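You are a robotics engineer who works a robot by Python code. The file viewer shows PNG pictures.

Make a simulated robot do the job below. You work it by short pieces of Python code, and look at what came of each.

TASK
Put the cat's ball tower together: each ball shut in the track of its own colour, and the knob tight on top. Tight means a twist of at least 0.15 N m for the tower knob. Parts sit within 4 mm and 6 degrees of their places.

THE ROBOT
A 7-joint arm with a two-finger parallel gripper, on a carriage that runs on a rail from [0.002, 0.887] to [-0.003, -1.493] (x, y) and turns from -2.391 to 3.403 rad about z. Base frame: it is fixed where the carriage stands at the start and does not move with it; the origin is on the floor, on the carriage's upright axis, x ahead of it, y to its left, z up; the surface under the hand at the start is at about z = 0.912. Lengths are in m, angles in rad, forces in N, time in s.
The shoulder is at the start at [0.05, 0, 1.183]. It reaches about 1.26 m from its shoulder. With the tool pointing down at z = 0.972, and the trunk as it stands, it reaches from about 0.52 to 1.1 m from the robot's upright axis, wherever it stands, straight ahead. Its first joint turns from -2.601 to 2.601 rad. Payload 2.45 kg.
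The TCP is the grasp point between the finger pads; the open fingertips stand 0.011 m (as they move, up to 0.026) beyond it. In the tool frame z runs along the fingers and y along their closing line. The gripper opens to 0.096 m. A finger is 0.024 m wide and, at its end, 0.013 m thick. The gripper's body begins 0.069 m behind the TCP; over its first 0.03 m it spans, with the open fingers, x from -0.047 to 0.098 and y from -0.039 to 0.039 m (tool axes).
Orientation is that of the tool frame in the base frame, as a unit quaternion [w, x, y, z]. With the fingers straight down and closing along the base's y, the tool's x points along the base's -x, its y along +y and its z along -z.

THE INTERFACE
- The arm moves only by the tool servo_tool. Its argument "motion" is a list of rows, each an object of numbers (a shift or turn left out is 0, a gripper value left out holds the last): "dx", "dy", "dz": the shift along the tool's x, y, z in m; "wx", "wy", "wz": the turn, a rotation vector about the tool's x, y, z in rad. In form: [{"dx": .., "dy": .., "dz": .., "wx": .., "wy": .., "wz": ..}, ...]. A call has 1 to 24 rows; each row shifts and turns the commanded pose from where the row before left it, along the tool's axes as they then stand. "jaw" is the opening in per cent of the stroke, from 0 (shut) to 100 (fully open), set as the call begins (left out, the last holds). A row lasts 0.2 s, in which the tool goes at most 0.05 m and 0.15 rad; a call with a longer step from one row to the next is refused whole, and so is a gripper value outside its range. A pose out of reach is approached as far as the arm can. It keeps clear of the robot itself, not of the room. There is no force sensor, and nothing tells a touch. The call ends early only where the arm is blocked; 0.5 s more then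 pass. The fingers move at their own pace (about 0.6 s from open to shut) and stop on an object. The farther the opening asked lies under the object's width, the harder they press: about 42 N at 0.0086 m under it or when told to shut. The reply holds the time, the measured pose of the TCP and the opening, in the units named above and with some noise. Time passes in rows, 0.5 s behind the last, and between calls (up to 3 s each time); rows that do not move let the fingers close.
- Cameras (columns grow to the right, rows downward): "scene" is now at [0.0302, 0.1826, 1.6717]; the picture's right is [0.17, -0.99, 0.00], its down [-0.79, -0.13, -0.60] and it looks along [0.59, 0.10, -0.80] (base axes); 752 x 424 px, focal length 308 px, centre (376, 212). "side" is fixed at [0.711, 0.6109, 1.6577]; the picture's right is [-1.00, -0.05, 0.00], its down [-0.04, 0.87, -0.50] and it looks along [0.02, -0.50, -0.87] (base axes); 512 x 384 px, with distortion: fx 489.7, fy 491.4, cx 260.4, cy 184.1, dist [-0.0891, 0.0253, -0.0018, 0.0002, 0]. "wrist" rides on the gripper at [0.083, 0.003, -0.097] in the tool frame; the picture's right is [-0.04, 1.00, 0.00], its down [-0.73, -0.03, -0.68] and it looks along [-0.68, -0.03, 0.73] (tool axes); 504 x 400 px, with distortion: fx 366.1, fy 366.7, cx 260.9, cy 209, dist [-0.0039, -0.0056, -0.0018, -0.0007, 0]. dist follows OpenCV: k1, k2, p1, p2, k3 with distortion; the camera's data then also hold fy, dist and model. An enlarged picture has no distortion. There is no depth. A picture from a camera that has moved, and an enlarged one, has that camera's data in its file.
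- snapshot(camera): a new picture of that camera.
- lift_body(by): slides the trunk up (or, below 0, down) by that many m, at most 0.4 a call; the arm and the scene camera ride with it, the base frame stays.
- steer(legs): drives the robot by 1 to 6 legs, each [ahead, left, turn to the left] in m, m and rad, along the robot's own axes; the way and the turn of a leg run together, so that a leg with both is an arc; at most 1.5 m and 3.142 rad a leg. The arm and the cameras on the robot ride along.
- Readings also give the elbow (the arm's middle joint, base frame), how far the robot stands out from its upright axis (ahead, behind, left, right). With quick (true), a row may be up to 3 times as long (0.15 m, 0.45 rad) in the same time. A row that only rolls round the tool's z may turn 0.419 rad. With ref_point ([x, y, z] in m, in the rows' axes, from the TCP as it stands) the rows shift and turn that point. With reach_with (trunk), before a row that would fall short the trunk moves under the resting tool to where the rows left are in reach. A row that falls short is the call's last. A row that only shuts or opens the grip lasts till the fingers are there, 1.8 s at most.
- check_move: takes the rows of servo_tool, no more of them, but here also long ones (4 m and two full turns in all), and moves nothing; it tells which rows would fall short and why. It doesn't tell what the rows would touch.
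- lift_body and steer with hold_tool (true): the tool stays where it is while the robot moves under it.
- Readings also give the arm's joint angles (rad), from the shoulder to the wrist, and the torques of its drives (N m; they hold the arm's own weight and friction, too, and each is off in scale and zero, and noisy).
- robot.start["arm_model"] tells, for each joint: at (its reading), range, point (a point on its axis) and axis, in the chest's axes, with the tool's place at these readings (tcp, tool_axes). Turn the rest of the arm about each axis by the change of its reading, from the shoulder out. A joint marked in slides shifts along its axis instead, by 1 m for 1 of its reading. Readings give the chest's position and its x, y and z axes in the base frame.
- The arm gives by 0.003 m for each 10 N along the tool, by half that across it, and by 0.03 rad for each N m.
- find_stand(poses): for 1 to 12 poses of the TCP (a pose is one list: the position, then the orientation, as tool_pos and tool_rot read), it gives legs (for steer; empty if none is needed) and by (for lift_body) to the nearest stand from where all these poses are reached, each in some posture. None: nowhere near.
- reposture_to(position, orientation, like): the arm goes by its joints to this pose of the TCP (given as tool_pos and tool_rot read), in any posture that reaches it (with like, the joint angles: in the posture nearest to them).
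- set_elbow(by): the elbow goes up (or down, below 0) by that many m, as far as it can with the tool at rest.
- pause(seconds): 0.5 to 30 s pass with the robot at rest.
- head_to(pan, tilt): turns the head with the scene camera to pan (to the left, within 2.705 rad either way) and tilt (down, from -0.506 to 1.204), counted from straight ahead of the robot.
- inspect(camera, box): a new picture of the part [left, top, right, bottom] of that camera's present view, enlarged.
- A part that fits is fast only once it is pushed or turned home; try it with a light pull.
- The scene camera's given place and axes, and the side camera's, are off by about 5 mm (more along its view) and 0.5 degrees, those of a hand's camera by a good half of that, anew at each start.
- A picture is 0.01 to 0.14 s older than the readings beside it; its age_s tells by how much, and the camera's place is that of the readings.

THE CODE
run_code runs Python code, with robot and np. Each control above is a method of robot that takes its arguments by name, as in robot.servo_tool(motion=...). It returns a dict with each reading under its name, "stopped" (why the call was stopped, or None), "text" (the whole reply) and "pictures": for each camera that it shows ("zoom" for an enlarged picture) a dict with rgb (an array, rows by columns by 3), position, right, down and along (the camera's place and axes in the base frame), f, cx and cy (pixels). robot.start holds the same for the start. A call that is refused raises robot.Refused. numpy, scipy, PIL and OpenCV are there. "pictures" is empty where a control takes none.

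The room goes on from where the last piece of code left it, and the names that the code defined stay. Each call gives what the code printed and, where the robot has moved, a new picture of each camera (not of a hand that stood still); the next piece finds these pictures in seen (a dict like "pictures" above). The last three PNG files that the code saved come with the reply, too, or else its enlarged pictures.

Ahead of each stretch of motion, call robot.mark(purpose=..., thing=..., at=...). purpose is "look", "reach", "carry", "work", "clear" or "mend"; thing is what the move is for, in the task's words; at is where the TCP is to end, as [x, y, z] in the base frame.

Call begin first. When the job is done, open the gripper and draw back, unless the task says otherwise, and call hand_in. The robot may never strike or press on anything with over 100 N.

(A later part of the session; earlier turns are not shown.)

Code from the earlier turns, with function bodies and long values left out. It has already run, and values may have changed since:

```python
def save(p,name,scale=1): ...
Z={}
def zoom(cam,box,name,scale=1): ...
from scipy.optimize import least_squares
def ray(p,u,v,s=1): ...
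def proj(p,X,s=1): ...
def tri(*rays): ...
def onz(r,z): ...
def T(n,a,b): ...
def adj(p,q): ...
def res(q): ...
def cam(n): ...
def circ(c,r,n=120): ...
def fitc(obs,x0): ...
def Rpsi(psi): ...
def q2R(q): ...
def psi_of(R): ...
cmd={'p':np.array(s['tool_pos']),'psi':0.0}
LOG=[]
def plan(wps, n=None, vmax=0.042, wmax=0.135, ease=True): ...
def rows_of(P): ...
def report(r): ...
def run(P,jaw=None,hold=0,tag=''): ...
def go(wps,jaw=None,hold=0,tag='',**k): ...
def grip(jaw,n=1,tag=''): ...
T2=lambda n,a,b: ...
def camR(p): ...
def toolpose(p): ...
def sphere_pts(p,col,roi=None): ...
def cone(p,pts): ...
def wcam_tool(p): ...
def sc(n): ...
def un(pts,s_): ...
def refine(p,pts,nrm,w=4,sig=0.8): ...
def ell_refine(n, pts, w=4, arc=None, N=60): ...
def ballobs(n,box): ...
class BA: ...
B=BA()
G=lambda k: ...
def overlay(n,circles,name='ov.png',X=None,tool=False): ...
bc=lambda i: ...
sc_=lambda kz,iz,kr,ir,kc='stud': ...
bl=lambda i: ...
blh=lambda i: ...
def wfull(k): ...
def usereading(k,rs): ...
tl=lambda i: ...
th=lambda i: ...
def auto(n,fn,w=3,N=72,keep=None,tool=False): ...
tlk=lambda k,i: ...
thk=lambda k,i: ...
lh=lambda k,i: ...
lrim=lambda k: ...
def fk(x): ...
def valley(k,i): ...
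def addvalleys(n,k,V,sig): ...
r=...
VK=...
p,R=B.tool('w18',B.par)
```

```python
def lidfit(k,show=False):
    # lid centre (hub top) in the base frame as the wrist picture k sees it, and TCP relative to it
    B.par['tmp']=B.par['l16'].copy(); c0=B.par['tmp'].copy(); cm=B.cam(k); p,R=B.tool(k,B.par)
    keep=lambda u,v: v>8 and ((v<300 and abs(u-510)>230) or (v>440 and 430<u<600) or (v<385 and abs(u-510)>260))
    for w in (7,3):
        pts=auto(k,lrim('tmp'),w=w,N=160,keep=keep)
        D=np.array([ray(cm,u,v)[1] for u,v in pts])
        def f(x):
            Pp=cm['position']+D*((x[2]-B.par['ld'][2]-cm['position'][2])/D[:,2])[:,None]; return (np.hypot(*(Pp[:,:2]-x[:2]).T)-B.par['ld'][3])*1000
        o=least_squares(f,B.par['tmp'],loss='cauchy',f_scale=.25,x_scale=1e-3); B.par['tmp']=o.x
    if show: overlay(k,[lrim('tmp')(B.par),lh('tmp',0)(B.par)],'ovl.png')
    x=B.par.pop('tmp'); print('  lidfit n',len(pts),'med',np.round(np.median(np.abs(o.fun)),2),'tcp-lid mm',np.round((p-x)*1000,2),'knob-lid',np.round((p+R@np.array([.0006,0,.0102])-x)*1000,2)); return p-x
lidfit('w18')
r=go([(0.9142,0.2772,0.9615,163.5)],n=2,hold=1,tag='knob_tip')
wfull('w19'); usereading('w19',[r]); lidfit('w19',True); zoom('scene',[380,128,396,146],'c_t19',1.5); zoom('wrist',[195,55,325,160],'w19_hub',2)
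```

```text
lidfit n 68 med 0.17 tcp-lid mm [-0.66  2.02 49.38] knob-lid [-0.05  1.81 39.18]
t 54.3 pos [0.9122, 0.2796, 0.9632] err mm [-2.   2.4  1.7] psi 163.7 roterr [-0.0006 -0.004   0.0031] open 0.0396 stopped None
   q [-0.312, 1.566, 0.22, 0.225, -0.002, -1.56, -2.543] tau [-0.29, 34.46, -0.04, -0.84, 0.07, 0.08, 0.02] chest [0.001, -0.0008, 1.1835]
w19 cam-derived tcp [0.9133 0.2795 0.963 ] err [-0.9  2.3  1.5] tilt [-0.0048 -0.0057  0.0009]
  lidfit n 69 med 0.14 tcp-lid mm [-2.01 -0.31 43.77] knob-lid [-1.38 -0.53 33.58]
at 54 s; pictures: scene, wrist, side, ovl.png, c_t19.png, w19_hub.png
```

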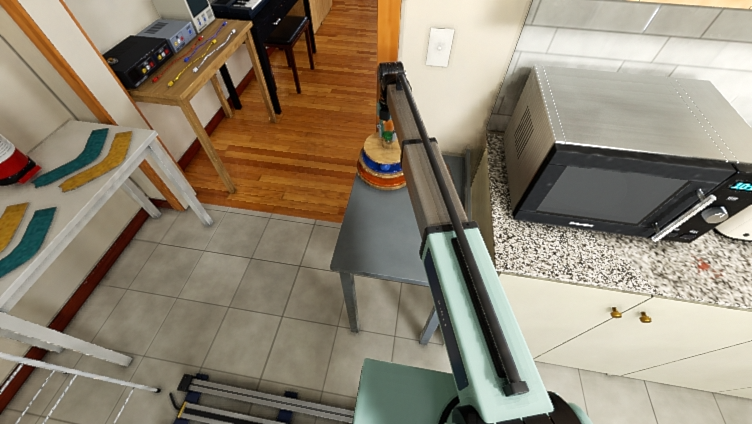

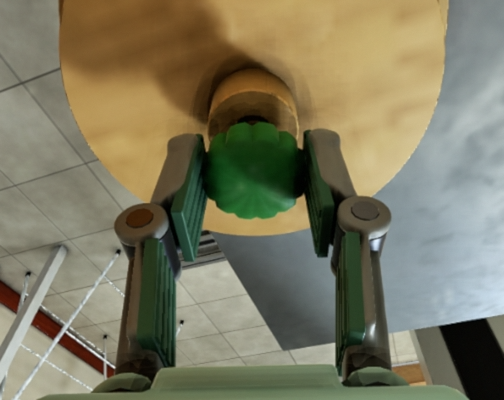

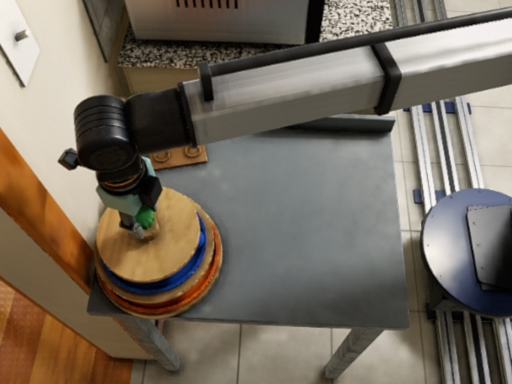

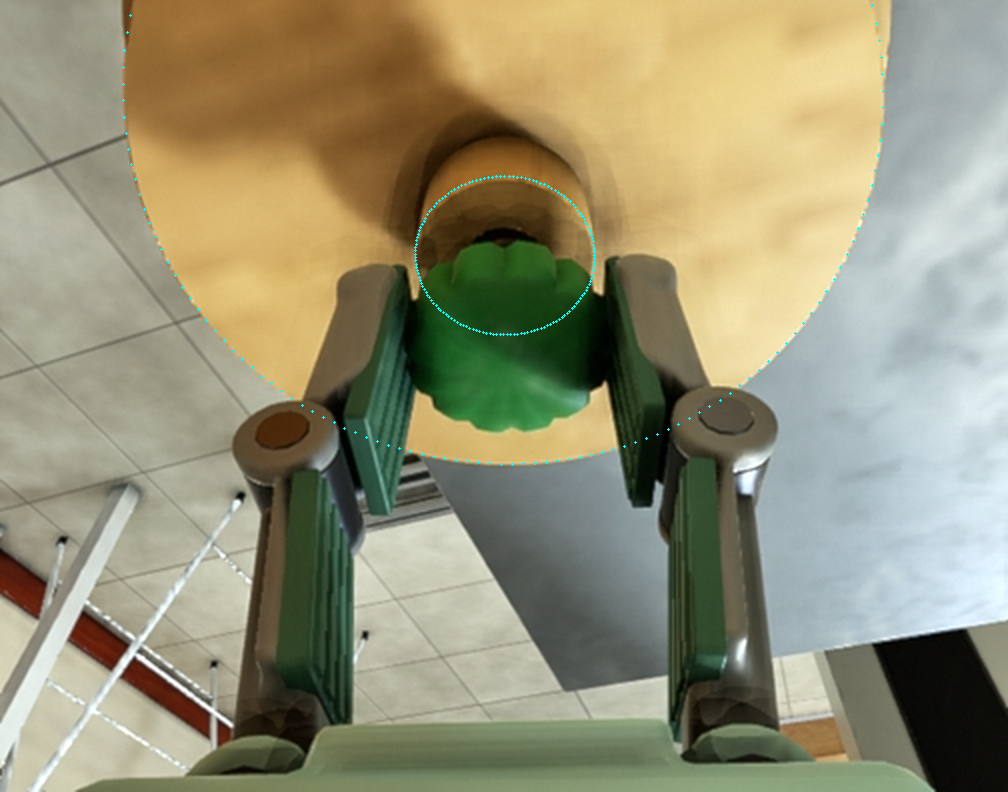

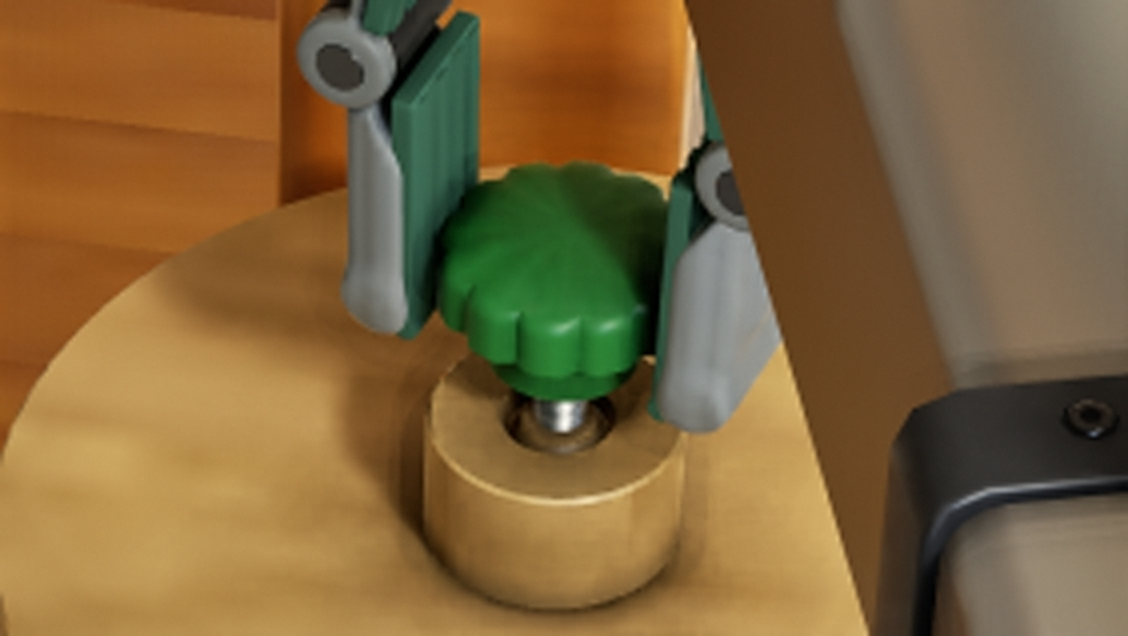

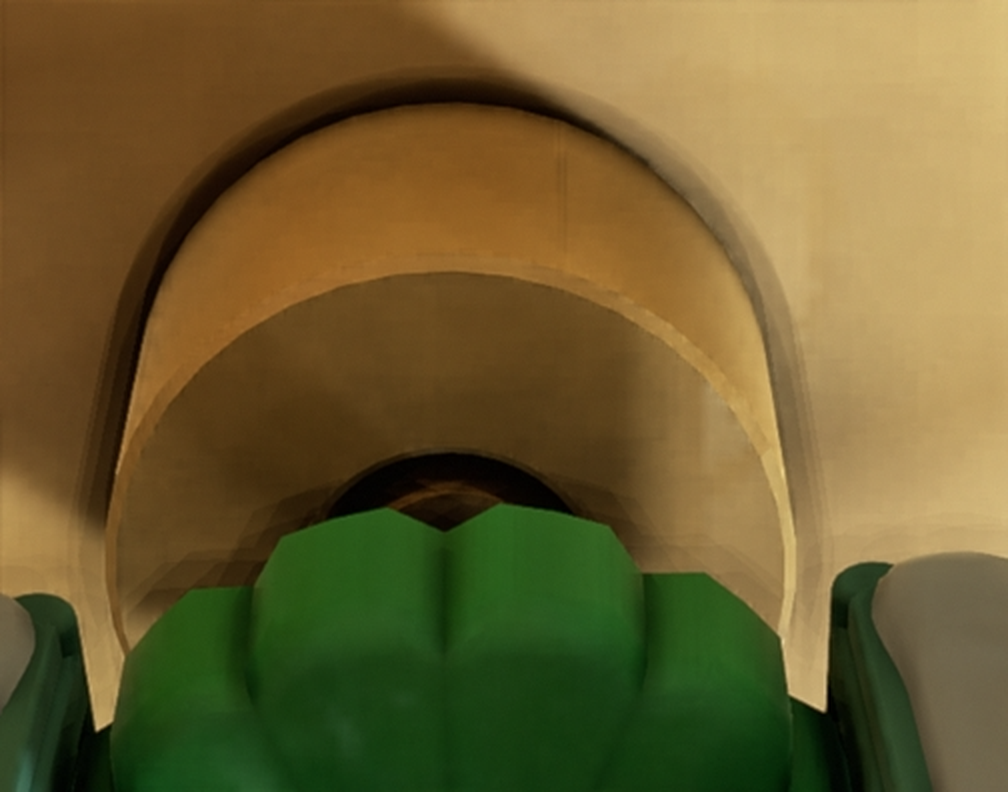

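```python
P=np.array([(0.9154,0.2773,0.9610,163.5),(0.9154,0.2773,0.9595,163.5),(0.9154,0.2773,0.9575,163.5),(0.9154,0.2773,0.9555,163.5)])
r=run(P,tag='knob_on')
wfull('w20'); usereading('w20',[r]); lidfit('w20',True); zoom('scene',[380,128,396,146],'c_t20',1.5)
```

```text
t 55.4 pos [0.9142, 0.2787, 0.9563] err mm [-1.2  1.4  0.8] psi 163.6 roterr [-0.0003 -0.002   0.0011] open 0.0396 stopped None
   q [-0.312, 1.559, 0.222, 0.225, 0.0, -1.557, -2.543] tau [1.31, 34.63, 2.61, 1.51, -0.08, 0.48, -0.03] chest [0.0007, -0.0008, 1.1835]
w20 cam-derived tcp [0.913  0.2781 0.9553] err [-2.4  0.8 -0.2] tilt [-0.002  -0.0013  0.0024]
  lidfit n 72 med 0.13 tcp-lid mm [-0.39 -0.49 37.58] knob-lid [ 0.2  -0.68 27.39]
at 55 s; pictures: scene, wrist, side, ovl.png, c_t20.png
```

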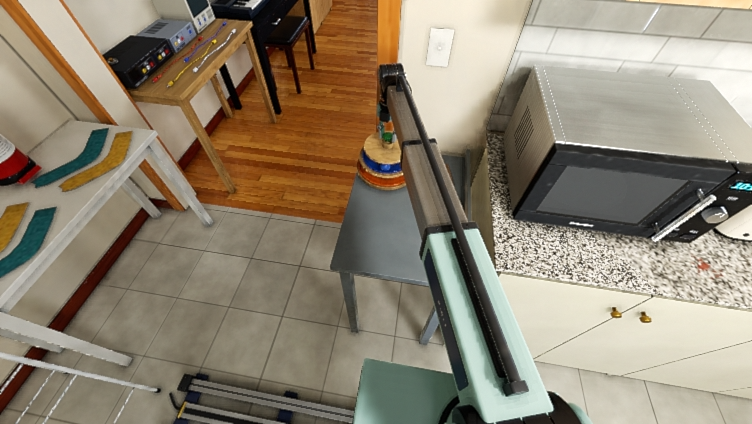

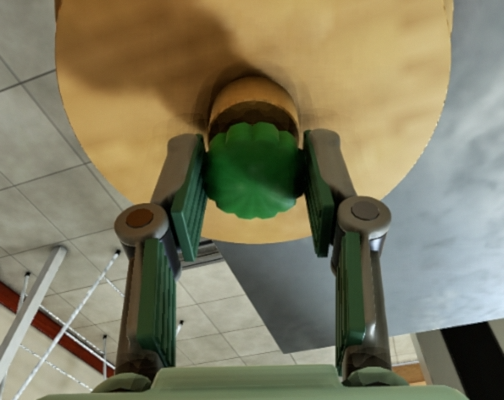

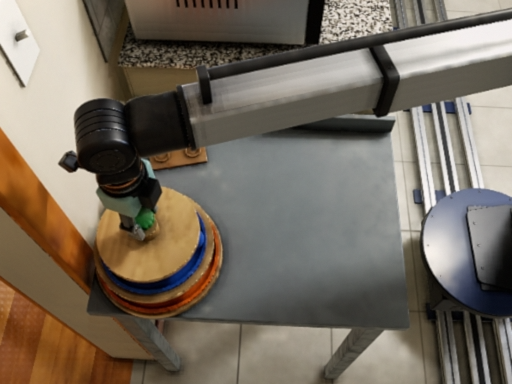

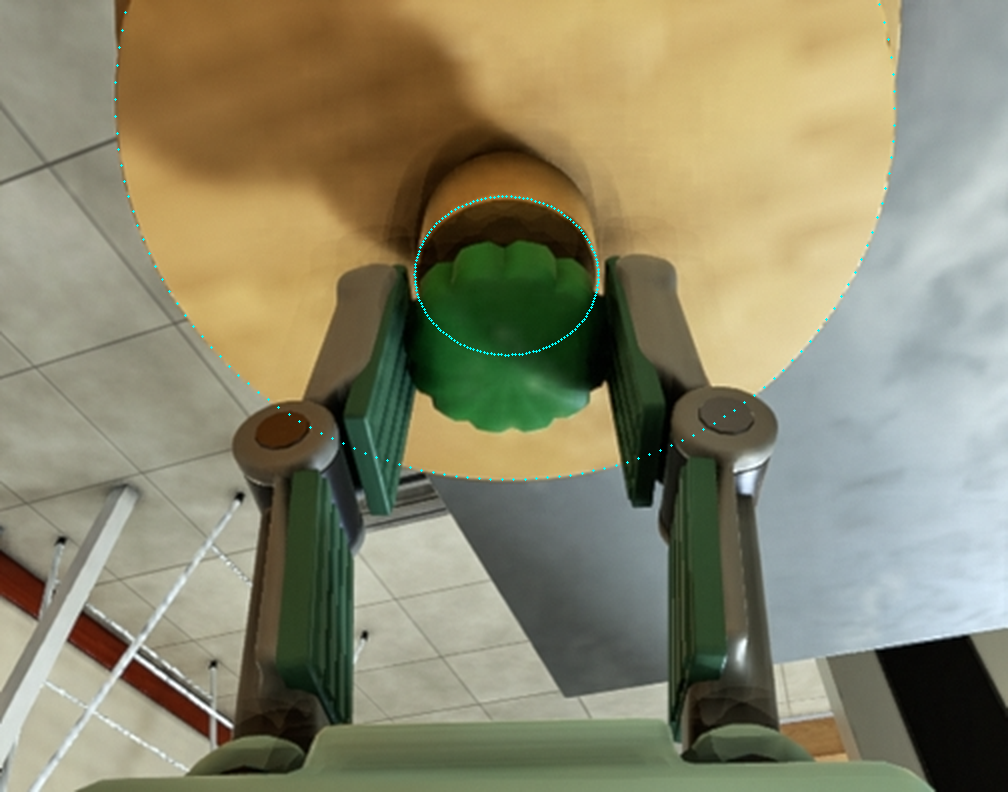

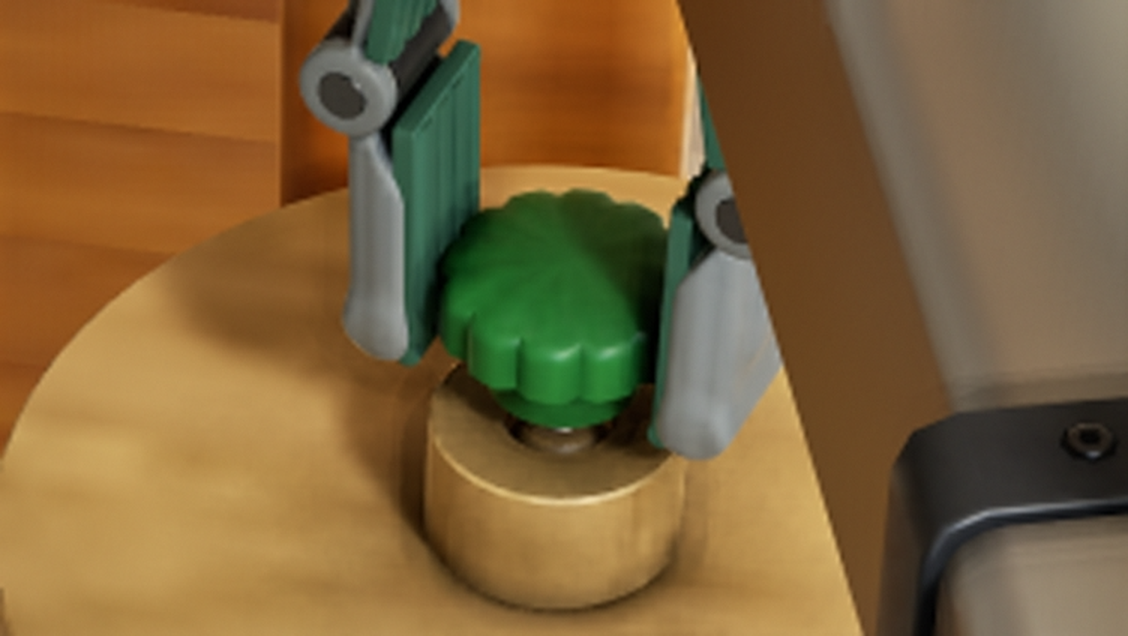

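```python
robot.mark(purpose='work',thing='tower knob',at=[0.914,0.279,0.952])
P=np.array([(0.9147,0.2778,0.9540,163.5),(0.9147,0.2778,0.9522,163.5)])
r=run(P,tag='knob_press')
wfull('w21'); usereading('w21',[r]); lidfit('w21'); zoom('scene',[380,128,396,146],'c_t21',1.5)
```

```text
t 56.0 pos [0.9133, 0.2786, 0.9543] err mm [-1.4  0.8  2.1] psi 163.6 roterr [ 0.0017 -0.0023  0.0011] open 0.0396 stopped None
   q [-0.312, 1.557, 0.222, 0.225, 0.002, -1.555, -2.543] tau [0.16, 30.84, -0.14, -0.63, -0.04, 0.14, 0.01] chest [0.0006, -0.0009, 1.1835]
w21 cam-derived tcp [0.914  0.2793 0.9554] err [-0.7  1.5  3.2] tilt [ 0.0008 -0.0023 -0.0005]
  lidfit n 73 med 0.13 tcp-lid mm [-1.06 -0.51 35.87] knob-lid [-0.46 -0.67 25.67]
at 56 s; pictures: scene, wrist, side, c_t21.png
```

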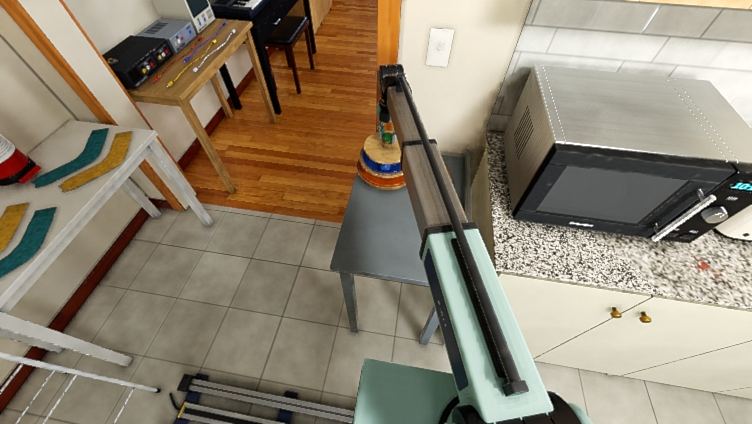

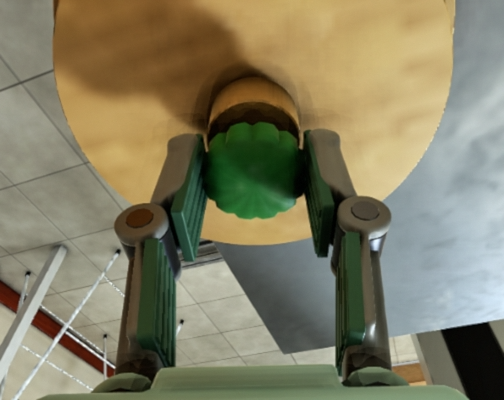

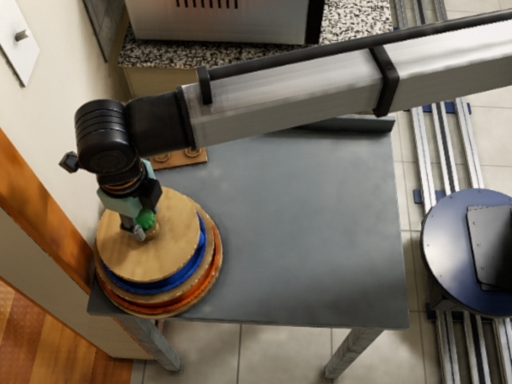

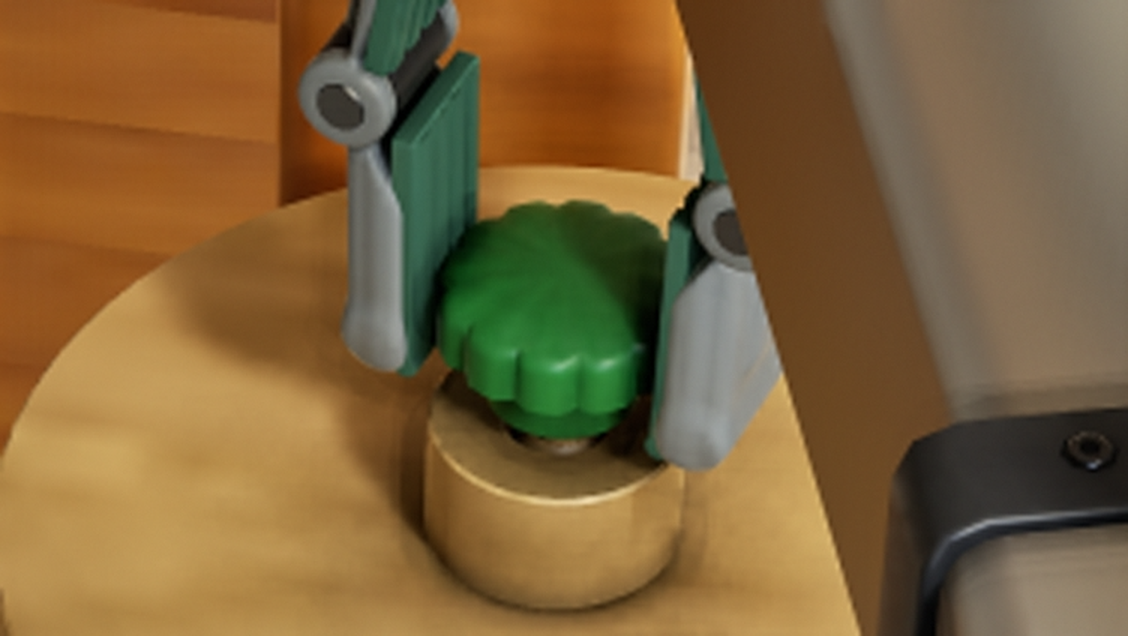

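```python
CEN=np.array([0.9151,0.2777])
def screw(dpsi,dz,step=8.2,ecc=0.0004,tag='',ease=True):
    n=int(np.ceil(abs(dpsi)/step))+(1 if ease and abs(dpsi)>40 else 0); w=np.ones(n)
    if ease and abs(dpsi)>40: w[0]=.55;w[-1]=.45
    u=np.cumsum(w)/w.sum(); P=[]
    for t in u:
        a=cmd['psi']+dpsi*t; xy=CEN-Rpsi(a).apply([ecc,0,0])[:2]; P.append((xy[0],xy[1],cmd['p'][2]+dz*t,a))
    return run(np.array(P),tag=tag)
NW=[21]
def chk(show=False):
    NW[0]+=1; k='w%d'%NW[0]; wfull(k); usereading(k,[LOG[-1][1]]); return lidfit(k,show)
r=screw(-150,-0.0008,tag='turn1a'); chk(True); zoom('scene',[380,128,396,146],'c_t22',1.5); zoom('side',[85,175,235,323],'s_t22',2)
```

```text
t 60.4 pos [0.9143, 0.2781, 0.9545] err mm [-1.2  0.3  3.1] psi 13.7 roterr [-0.002  -0.0002  0.0029] open 0.0396 stopped None
   q [-0.312, 1.557, 0.223, 0.227, -0.002, -1.559, 0.073] tau [0.23, 35.08, 2.89, 1.8, 0.04, 0.6, 0.1] chest [0.0007, -0.0008, 1.1835]
w22 cam-derived tcp [0.9143 0.2794 0.9546] err [-1.2  1.6  3.2] tilt [-0.0005  0.0023  0.0035]
  lidfit n 73 med 0.12 tcp-lid mm [ 0.87  0.13 35.15] knob-lid [ 0.26 -0.02 24.96]
at 60 s; pictures: scene, wrist, side, ovl.png, c_t22.png, s_t22.png
```

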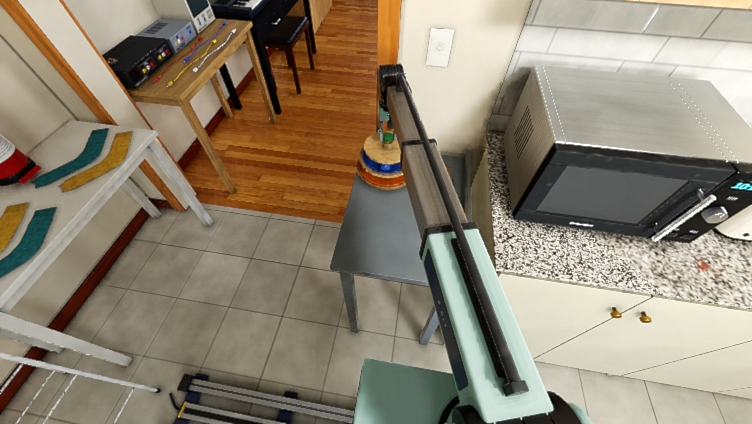

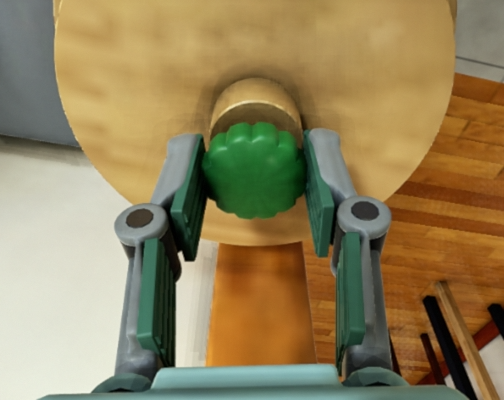

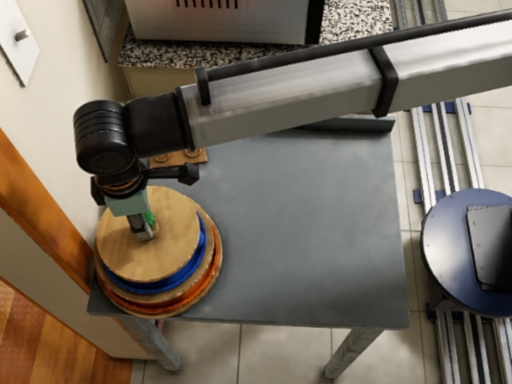

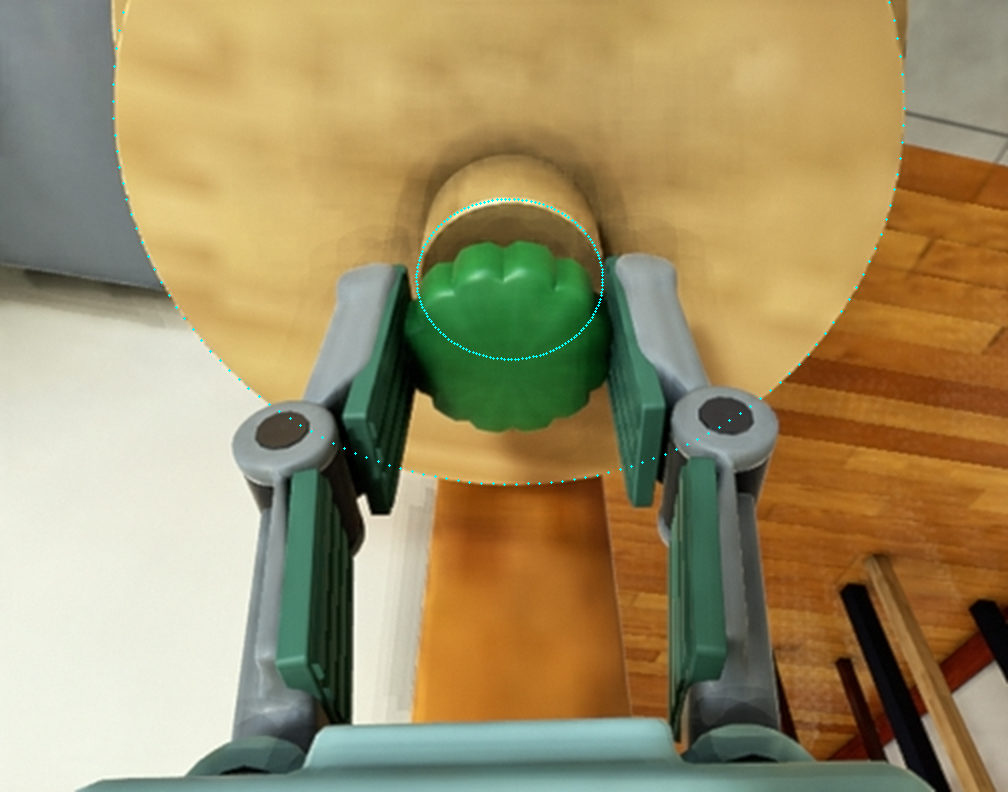

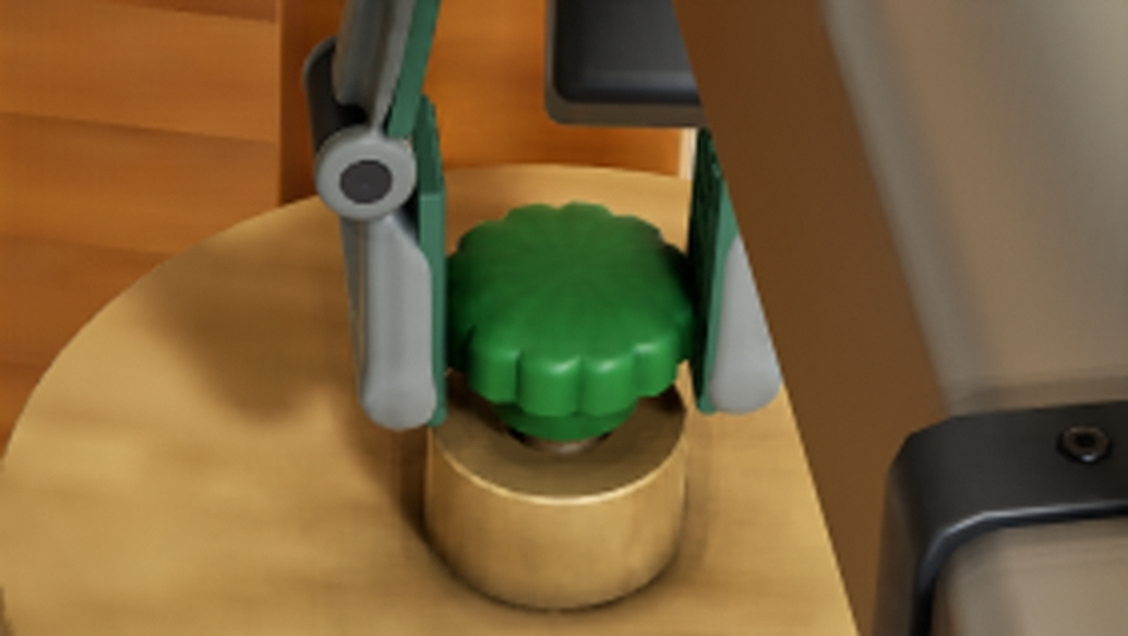

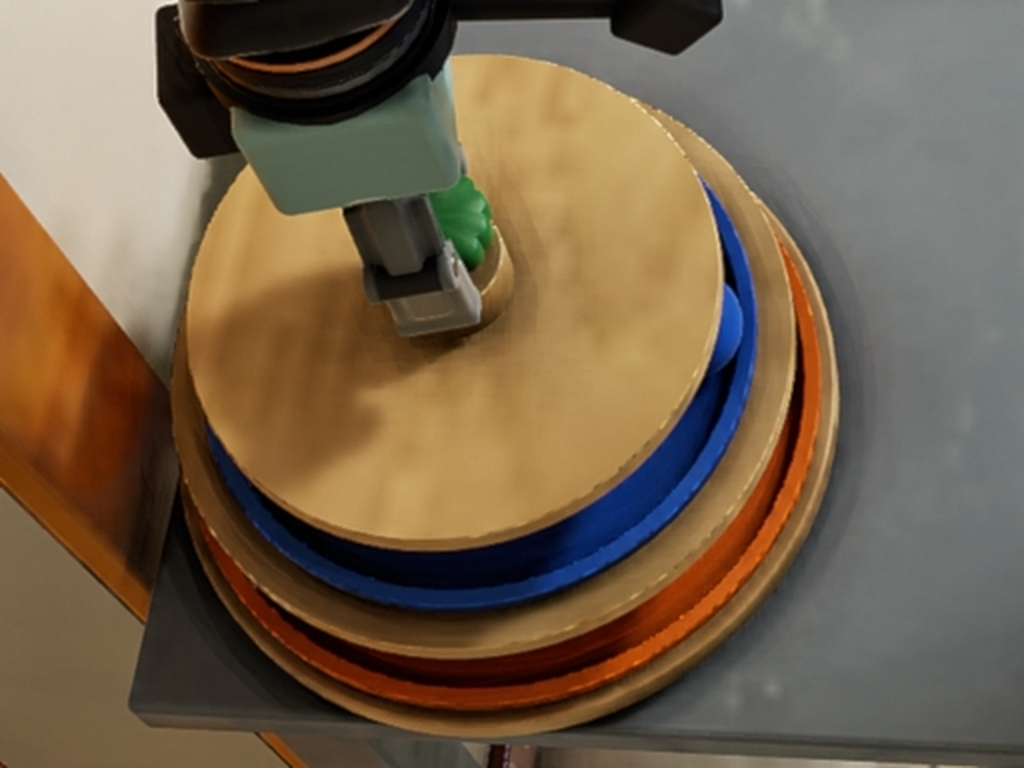

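```python
CEN=np.array([0.9146,0.2778])
r=screw(-150,-0.0008,tag='turn1b'); chk(); zoom('scene',[380,128,396,146],'c_t23',1.5); print(r["joints allow a turn about the tool's z of"] if "joints allow a turn about the tool's z of" in r else '')
```

```text
t 64.8 pos [0.9149, 0.278, 0.9529] err mm [0.6 0.5 2.3] psi -136.1 roterr [0.0037 0.0015 0.007 ] open 0.0396 stopped None
   q [-0.311, 1.557, 0.222, 0.225, 0.003, -1.555, 2.684] tau [1.78, 32.01, -0.42, -1.13, -0.29, -0.13, 0.07] chest [0.0008, -0.0006, 1.1835]
w23 cam-derived tcp [0.9139 0.2778 0.9538] err [-0.4  0.2  3.2] tilt [ 0.003  -0.0023  0.0058]
  lidfit n 73 med 0.16 tcp-lid mm [-0.53 -1.28 34.7 ] knob-lid [-0.07 -0.84 24.5 ]
[0.175, -5.585]
at 65 s; pictures: scene, wrist, side, c_t23.png
```

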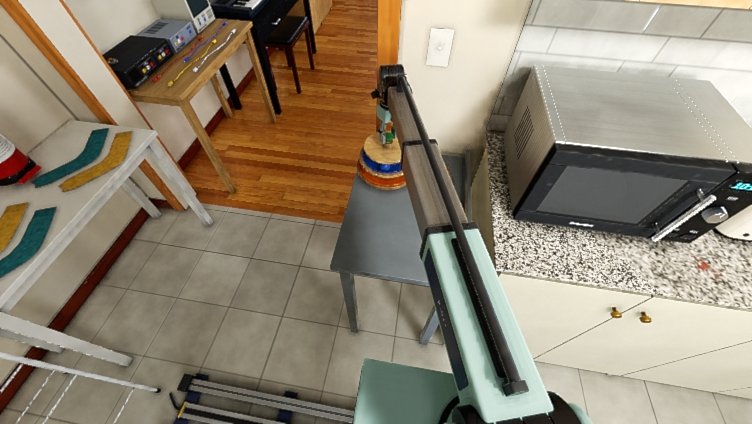

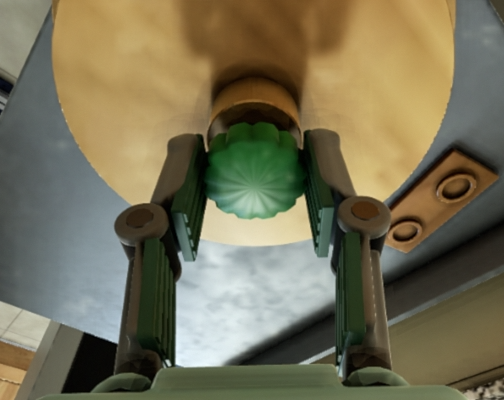

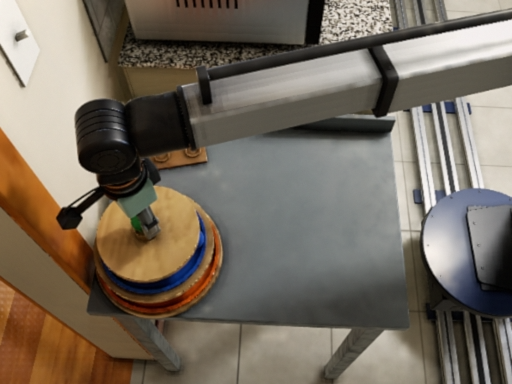

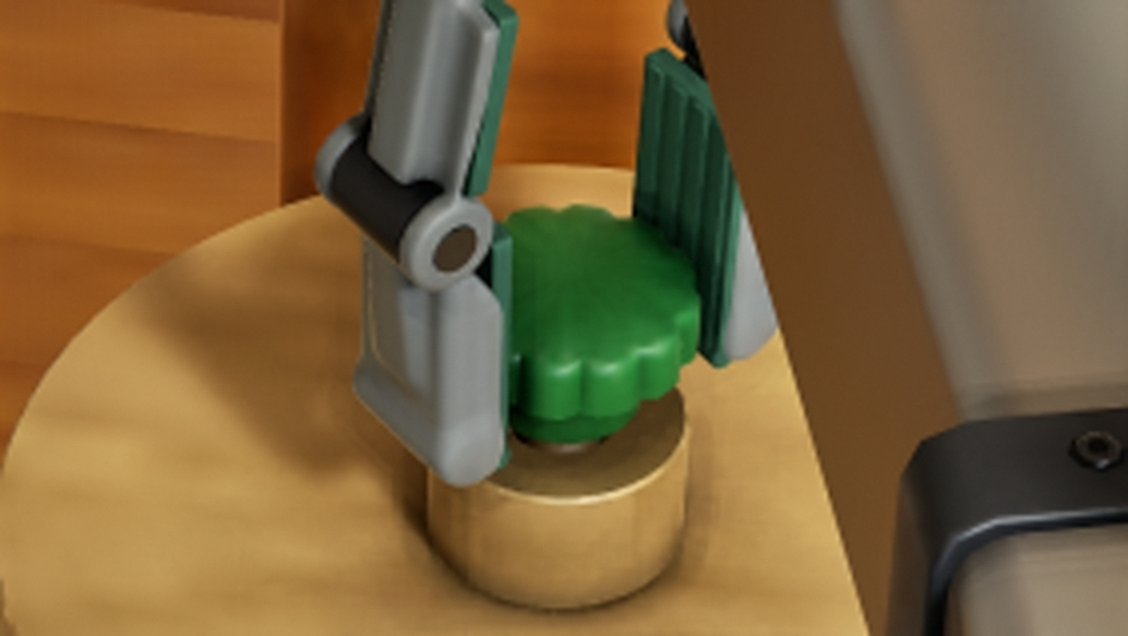

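```python
def windback(to=163.5):
    n=int(np.ceil(abs(to-cmd['psi'])/23.0))+1; w=np.ones(n); w[0]=.55; w[-1]=.45; u=np.cumsum(w)/w.sum(); a0=cmd['psi']
    return run(np.array([(*cmd['p'],a0+(to-a0)*t) for t in u]),tag='windback')
r=grip(57,1,'knob_open1')
r=windback(); chk(True); zoom('scene',[380,128,396,146],'c_t24',1.5); zoom('wrist',[160,90,360,280],'w24_kn',2)
```

```text
t 65.4 pos [0.914, 0.2774, 0.9531] err mm [-0.3 -0.1  2.5] psi -136.2 roterr [0.0037 0.0015 0.0051] open 0.0549 stopped None
   q [-0.311, 1.555, 0.222, 0.225, 0.003, -1.553, 2.688] tau [0.08, 34.72, -0.48, -0.91, 0.14, 0.07, -0.01] chest [0.0009, -0.0008, 1.1834]
t 68.9 pos [0.9129, 0.2778, 0.9513] err mm [-1.4  0.3  0.7] psi 163.7 roterr [-0.004   0.0006  0.0031] open 0.0549 stopped None
   q [-0.312, 1.555, 0.222, 0.225, -0.002, -1.557, -2.545] tau [-0.24, 34.25, -0.79, -0.72, 0.1, 0.04, -0.02] chest [0.001, -0.0008, 1.1835]
w24 cam-derived tcp [0.9133 0.2789 0.9524] err [-1.   1.4  1.8] tilt [-0.0052  0.0029  0.0027]
  lidfit n 73 med 0.18 tcp-lid mm [-0.59 -0.76 33.49] knob-lid [-0.05 -0.98 23.28]
at 69 s; pictures: scene, wrist, side, ovl.png, c_t24.png, w24_kn.png
```

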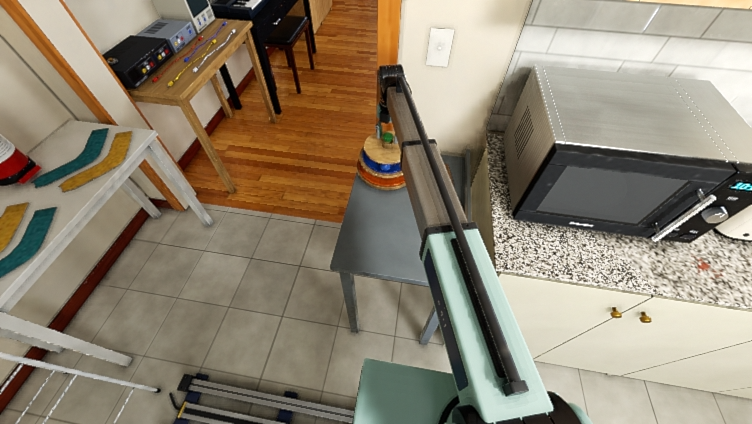

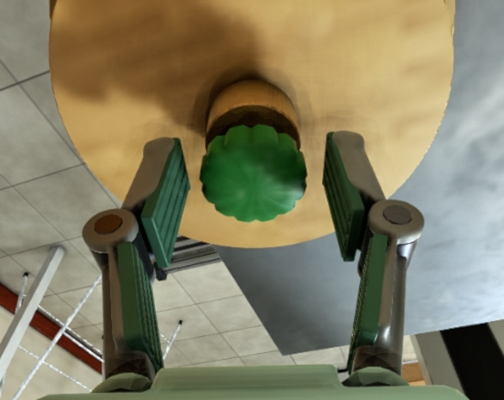

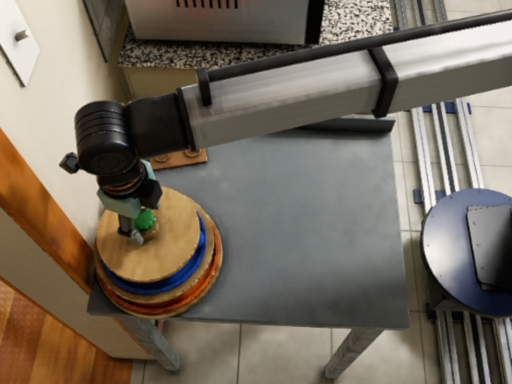

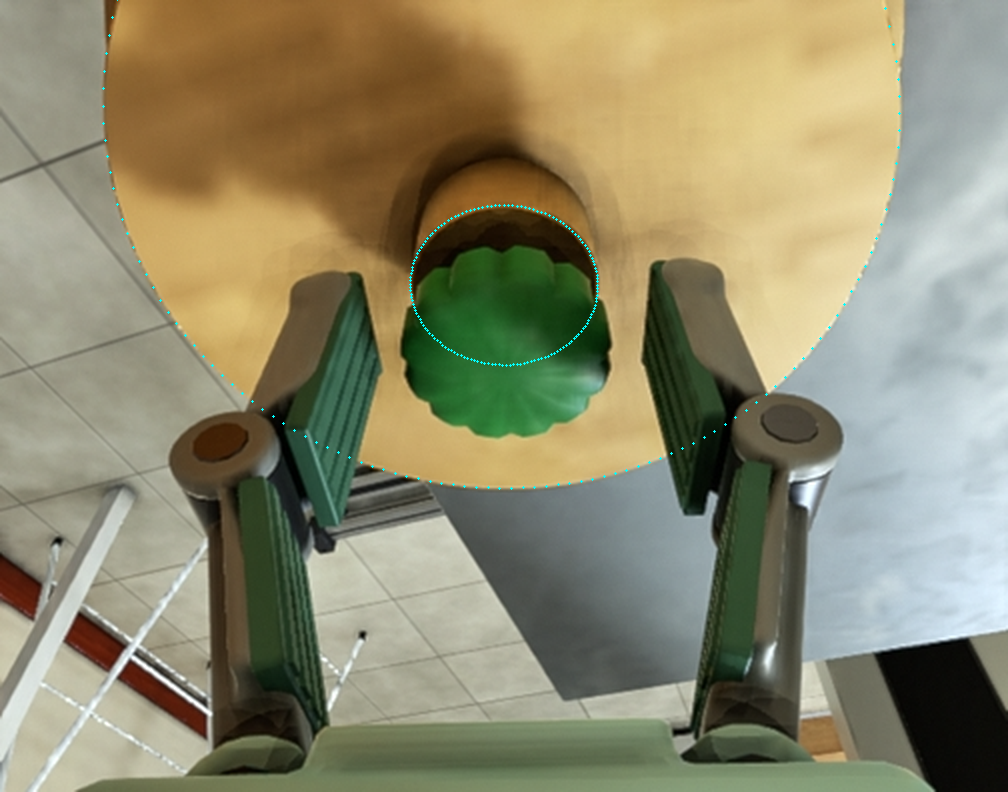

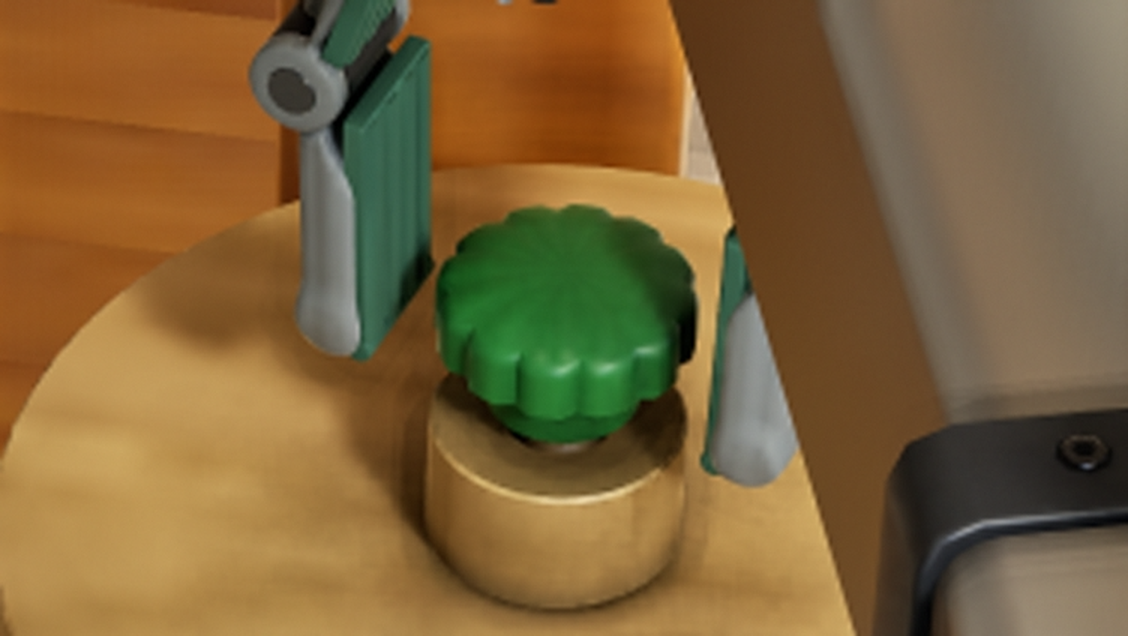

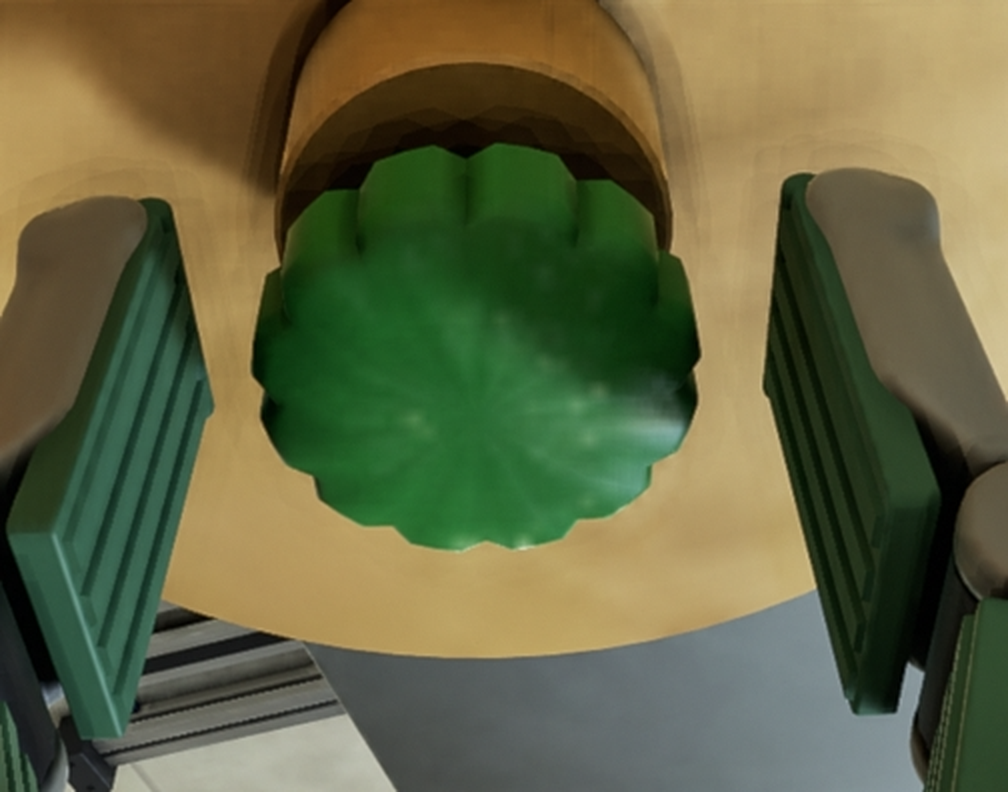

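```python
def gap(n,vb,ub=563,rb=0.0118):
    o_,d_=ray(B.cam(n),ub,vb,1.5); c=B.par['stud']; h=d_[:2]/np.linalg.norm(d_[:2]); t=((c[:2]-rb*h)-o_[:2])@h/np.linalg.norm(d_[:2]); return (o_+d_*t)[2]
print('boss bottom z: hover',gap('c_t18b',367,552),'(expected 0.9373) start',gap('c_t21',438),'now',gap('c_t24',443),'lid top',B.par['l16'][2])
CEN=np.array([0.9146,0.2780])
r=grip(0,1,'knob_grip2')
r=screw(-160,-0.00055,ecc=0.0002,tag='turn2a')
if abs(r['joint torques'][6])<0.15: r=screw(-140,-0.0005,ecc=0.0002,tag='turn2b')
chk(); zoom('scene',[380,128,396,146],'c_t25',1.5)
```

```text
boss bottom z: hover 0.9378099384184844 (expected 0.9373) start 0.9244605722546035 now 0.9232783754729514 lid top 0.9189284346603316
t 70.0 pos [0.913, 0.2782, 0.9514] err mm [-1.3  0.7  0.8] psi 163.7 roterr [-0.002   0.0003  0.0031] open 0.0396 stopped None
   q [-0.312, 1.555, 0.223, 0.225, -0.002, -1.557, -2.545] tau [0.2, 34.47, -0.46, -0.92, 0.03, -0.02, 0.03] chest [0.001, -0.0008, 1.1835]
t 74.7 pos [0.9134, 0.2781, 0.9509] err mm [-1.4  0.1  0.9] psi 3.3 roterr [ 0.0041 -0.0019 -0.0031] open 0.0396 stopped None
   q [-0.311, 1.555, 0.222, 0.225, 0.002, -1.553, 0.253] tau [-0.68, 36.15, -3.08, -2.79, 0.17, -0.63, 0.09] chest [0.0014, -0.0007, 1.1835]
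t 78.8 pos [0.9141, 0.2784, 0.9503] err mm [-0.4  0.5  0.8] psi -136.2 roterr [-0.0045  0.0004  0.0051] open 0.0396 stopped None
   q [-0.312, 1.555, 0.223, 0.225, -0.003, -1.553, 2.688] tau [-0.77, 40.4, 1.18, 0.52, 0.24, 0.3, 0.09] chest [0.0014, -0.0007, 1.1834]
w25 cam-derived tcp [0.915  0.2786 0.9507] err [0.6 0.7 1.2] tilt [-0.0053 -0.003   0.0055]
  lidfit n 71 med 0.15 tcp-lid mm [-0.24 -0.71 32.61] knob-lid [ 0.22 -0.35 22.4 ]
at 79 s; pictures: scene, wrist, side, c_t25.png
```

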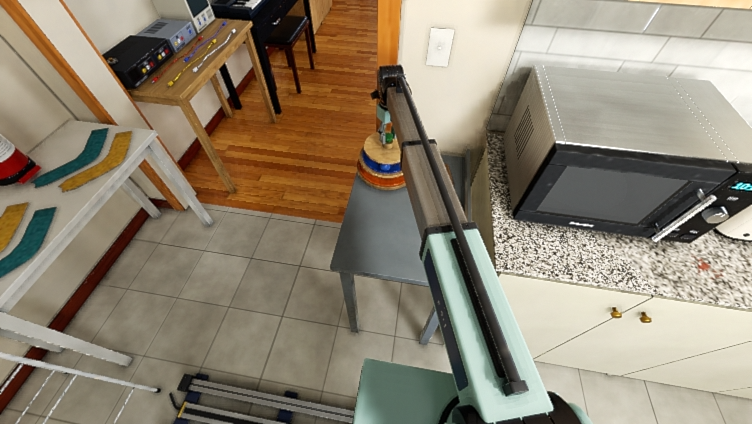

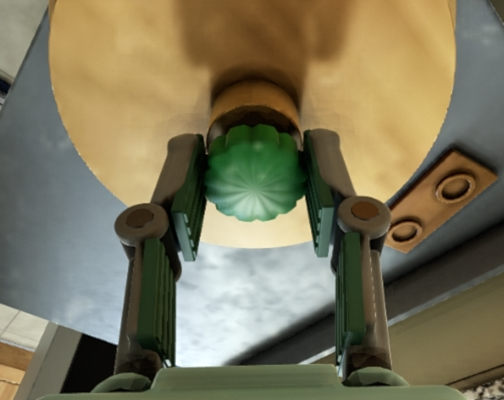

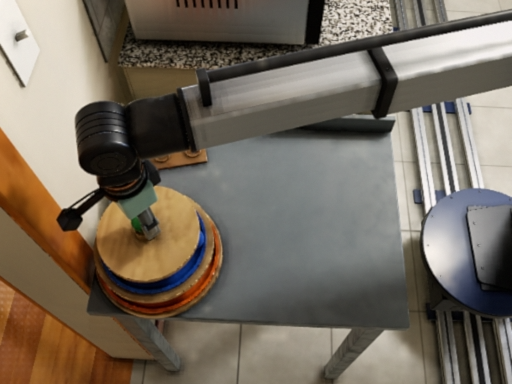

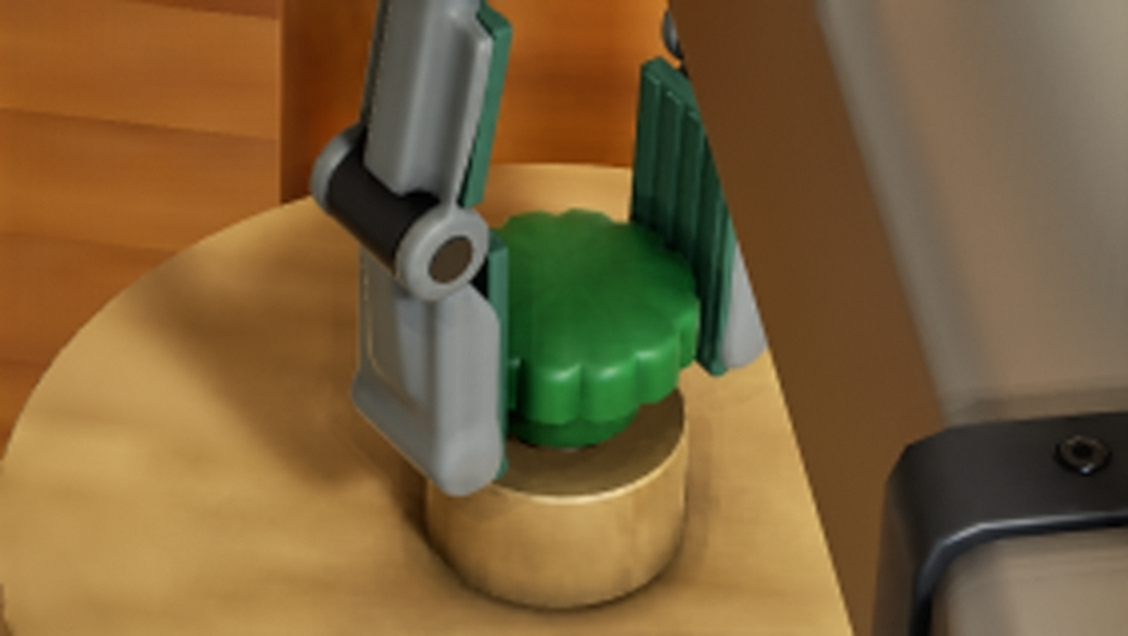

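```python
r=grip(57,1,'knob_open2')
r=windback(); chk()
r=grip(39.5,1,'knob_grip3')
zoom('wrist',[160,90,360,280],'w26_kn',2)
r=screw(-160,-0.0009,ecc=0.0002,tag='turn3a')
if abs(r['joint torques'][6])<0.17: r=screw(-140,-0.0007,ecc=0.0002,tag='turn3b')
chk(); zoom('scene',[380,128,396,146],'c_t27',1.5); zoom('wrist',[160,90,360,280],'w27_kn',2)
```

```text
t 79.6 pos [0.9133, 0.2783, 0.9515] err mm [-1.2  0.4  2. ] psi -136.2 roterr [-0.0037 -0.0015  0.0051] open 0.0549 stopped None
   q [-0.312, 1.555, 0.222, 0.225, -0.003, -1.555, 2.688] tau [-0.28, 34.06, -0.47, -0.76, 0.07, 0.03, 0.01] chest [0.0009, -0.0008, 1.1835]
t 83.1 pos [0.913, 0.2787, 0.952] err mm [-1.5  0.8  2.4] psi 163.6 roterr [0.0006 0.004  0.0011] open 0.0549 stopped None
   q [-0.312, 1.555, 0.223, 0.225, 0.002, -1.559, -2.543] tau [-0.33, 34.89, -0.63, -0.85, 0.08, 0.01, 0.0] chest [0.001, -0.0008, 1.1835]
w26 cam-derived tcp [0.9131 0.2786 0.954 ] err [-1.3  0.8  4.5] tilt [-0.002   0.0049  0.0028]
  lidfit n 73 med 0.18 tcp-lid mm [-0.87 -0.64 33.72] knob-lid [-0.34 -0.83 23.51]
t 83.7 pos [0.913, 0.2789, 0.9522] err mm [-1.5  1.   2.7] psi 163.6 roterr [0.0026 0.0037 0.0011] open 0.0393 stopped None
   q [-0.312, 1.555, 0.223, 0.225, 0.002, -1.559, -2.545] tau [-0.24, 34.59, -0.05, -0.86, 0.0, -0.15, 0.07] chest [0.001, -0.0008, 1.1835]
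t 88.4 pos [0.9148, 0.2786, 0.9523] err mm [0.  0.6 3.7] psi 3.6 roterr [ 0.0002 -0.006   0.0009] open 0.0393 stopped None
   q [-0.312, 1.555, 0.223, 0.225, 0.002, -1.552, 0.251] tau [-2.22, 37.35, -0.24, -0.41, 0.46, 0.03, 0.09] chest [0.0012, -0.0009, 1.1835]
t 93.0 pos [0.9139, 0.2775, 0.9512] err mm [-0.6 -0.4  3.3] psi -136.1 roterr [-0.0052  0.0022  0.0077] open 0.0393 stopped None
   q [-0.312, 1.555, 0.223, 0.225, -0.003, -1.559, 2.688] tau [-0.6, 39.66, 0.58, -0.1, 0.21, 0.12, -0.02] chest [0.0012, -0.0008, 1.1835]
w27 cam-derived tcp [0.914  0.2775 0.9519] err [-0.5 -0.4  3.9] tilt [-0.0053  0.0032  0.0069]
  lidfit n 72 med 0.14 tcp-lid mm [-0.12 -1.02 32.91] knob-lid [ 0.28 -0.66 22.71]
at 93 s; pictures: scene, wrist, side, w26_kn.png, c_t27.png, w27_kn.png
```

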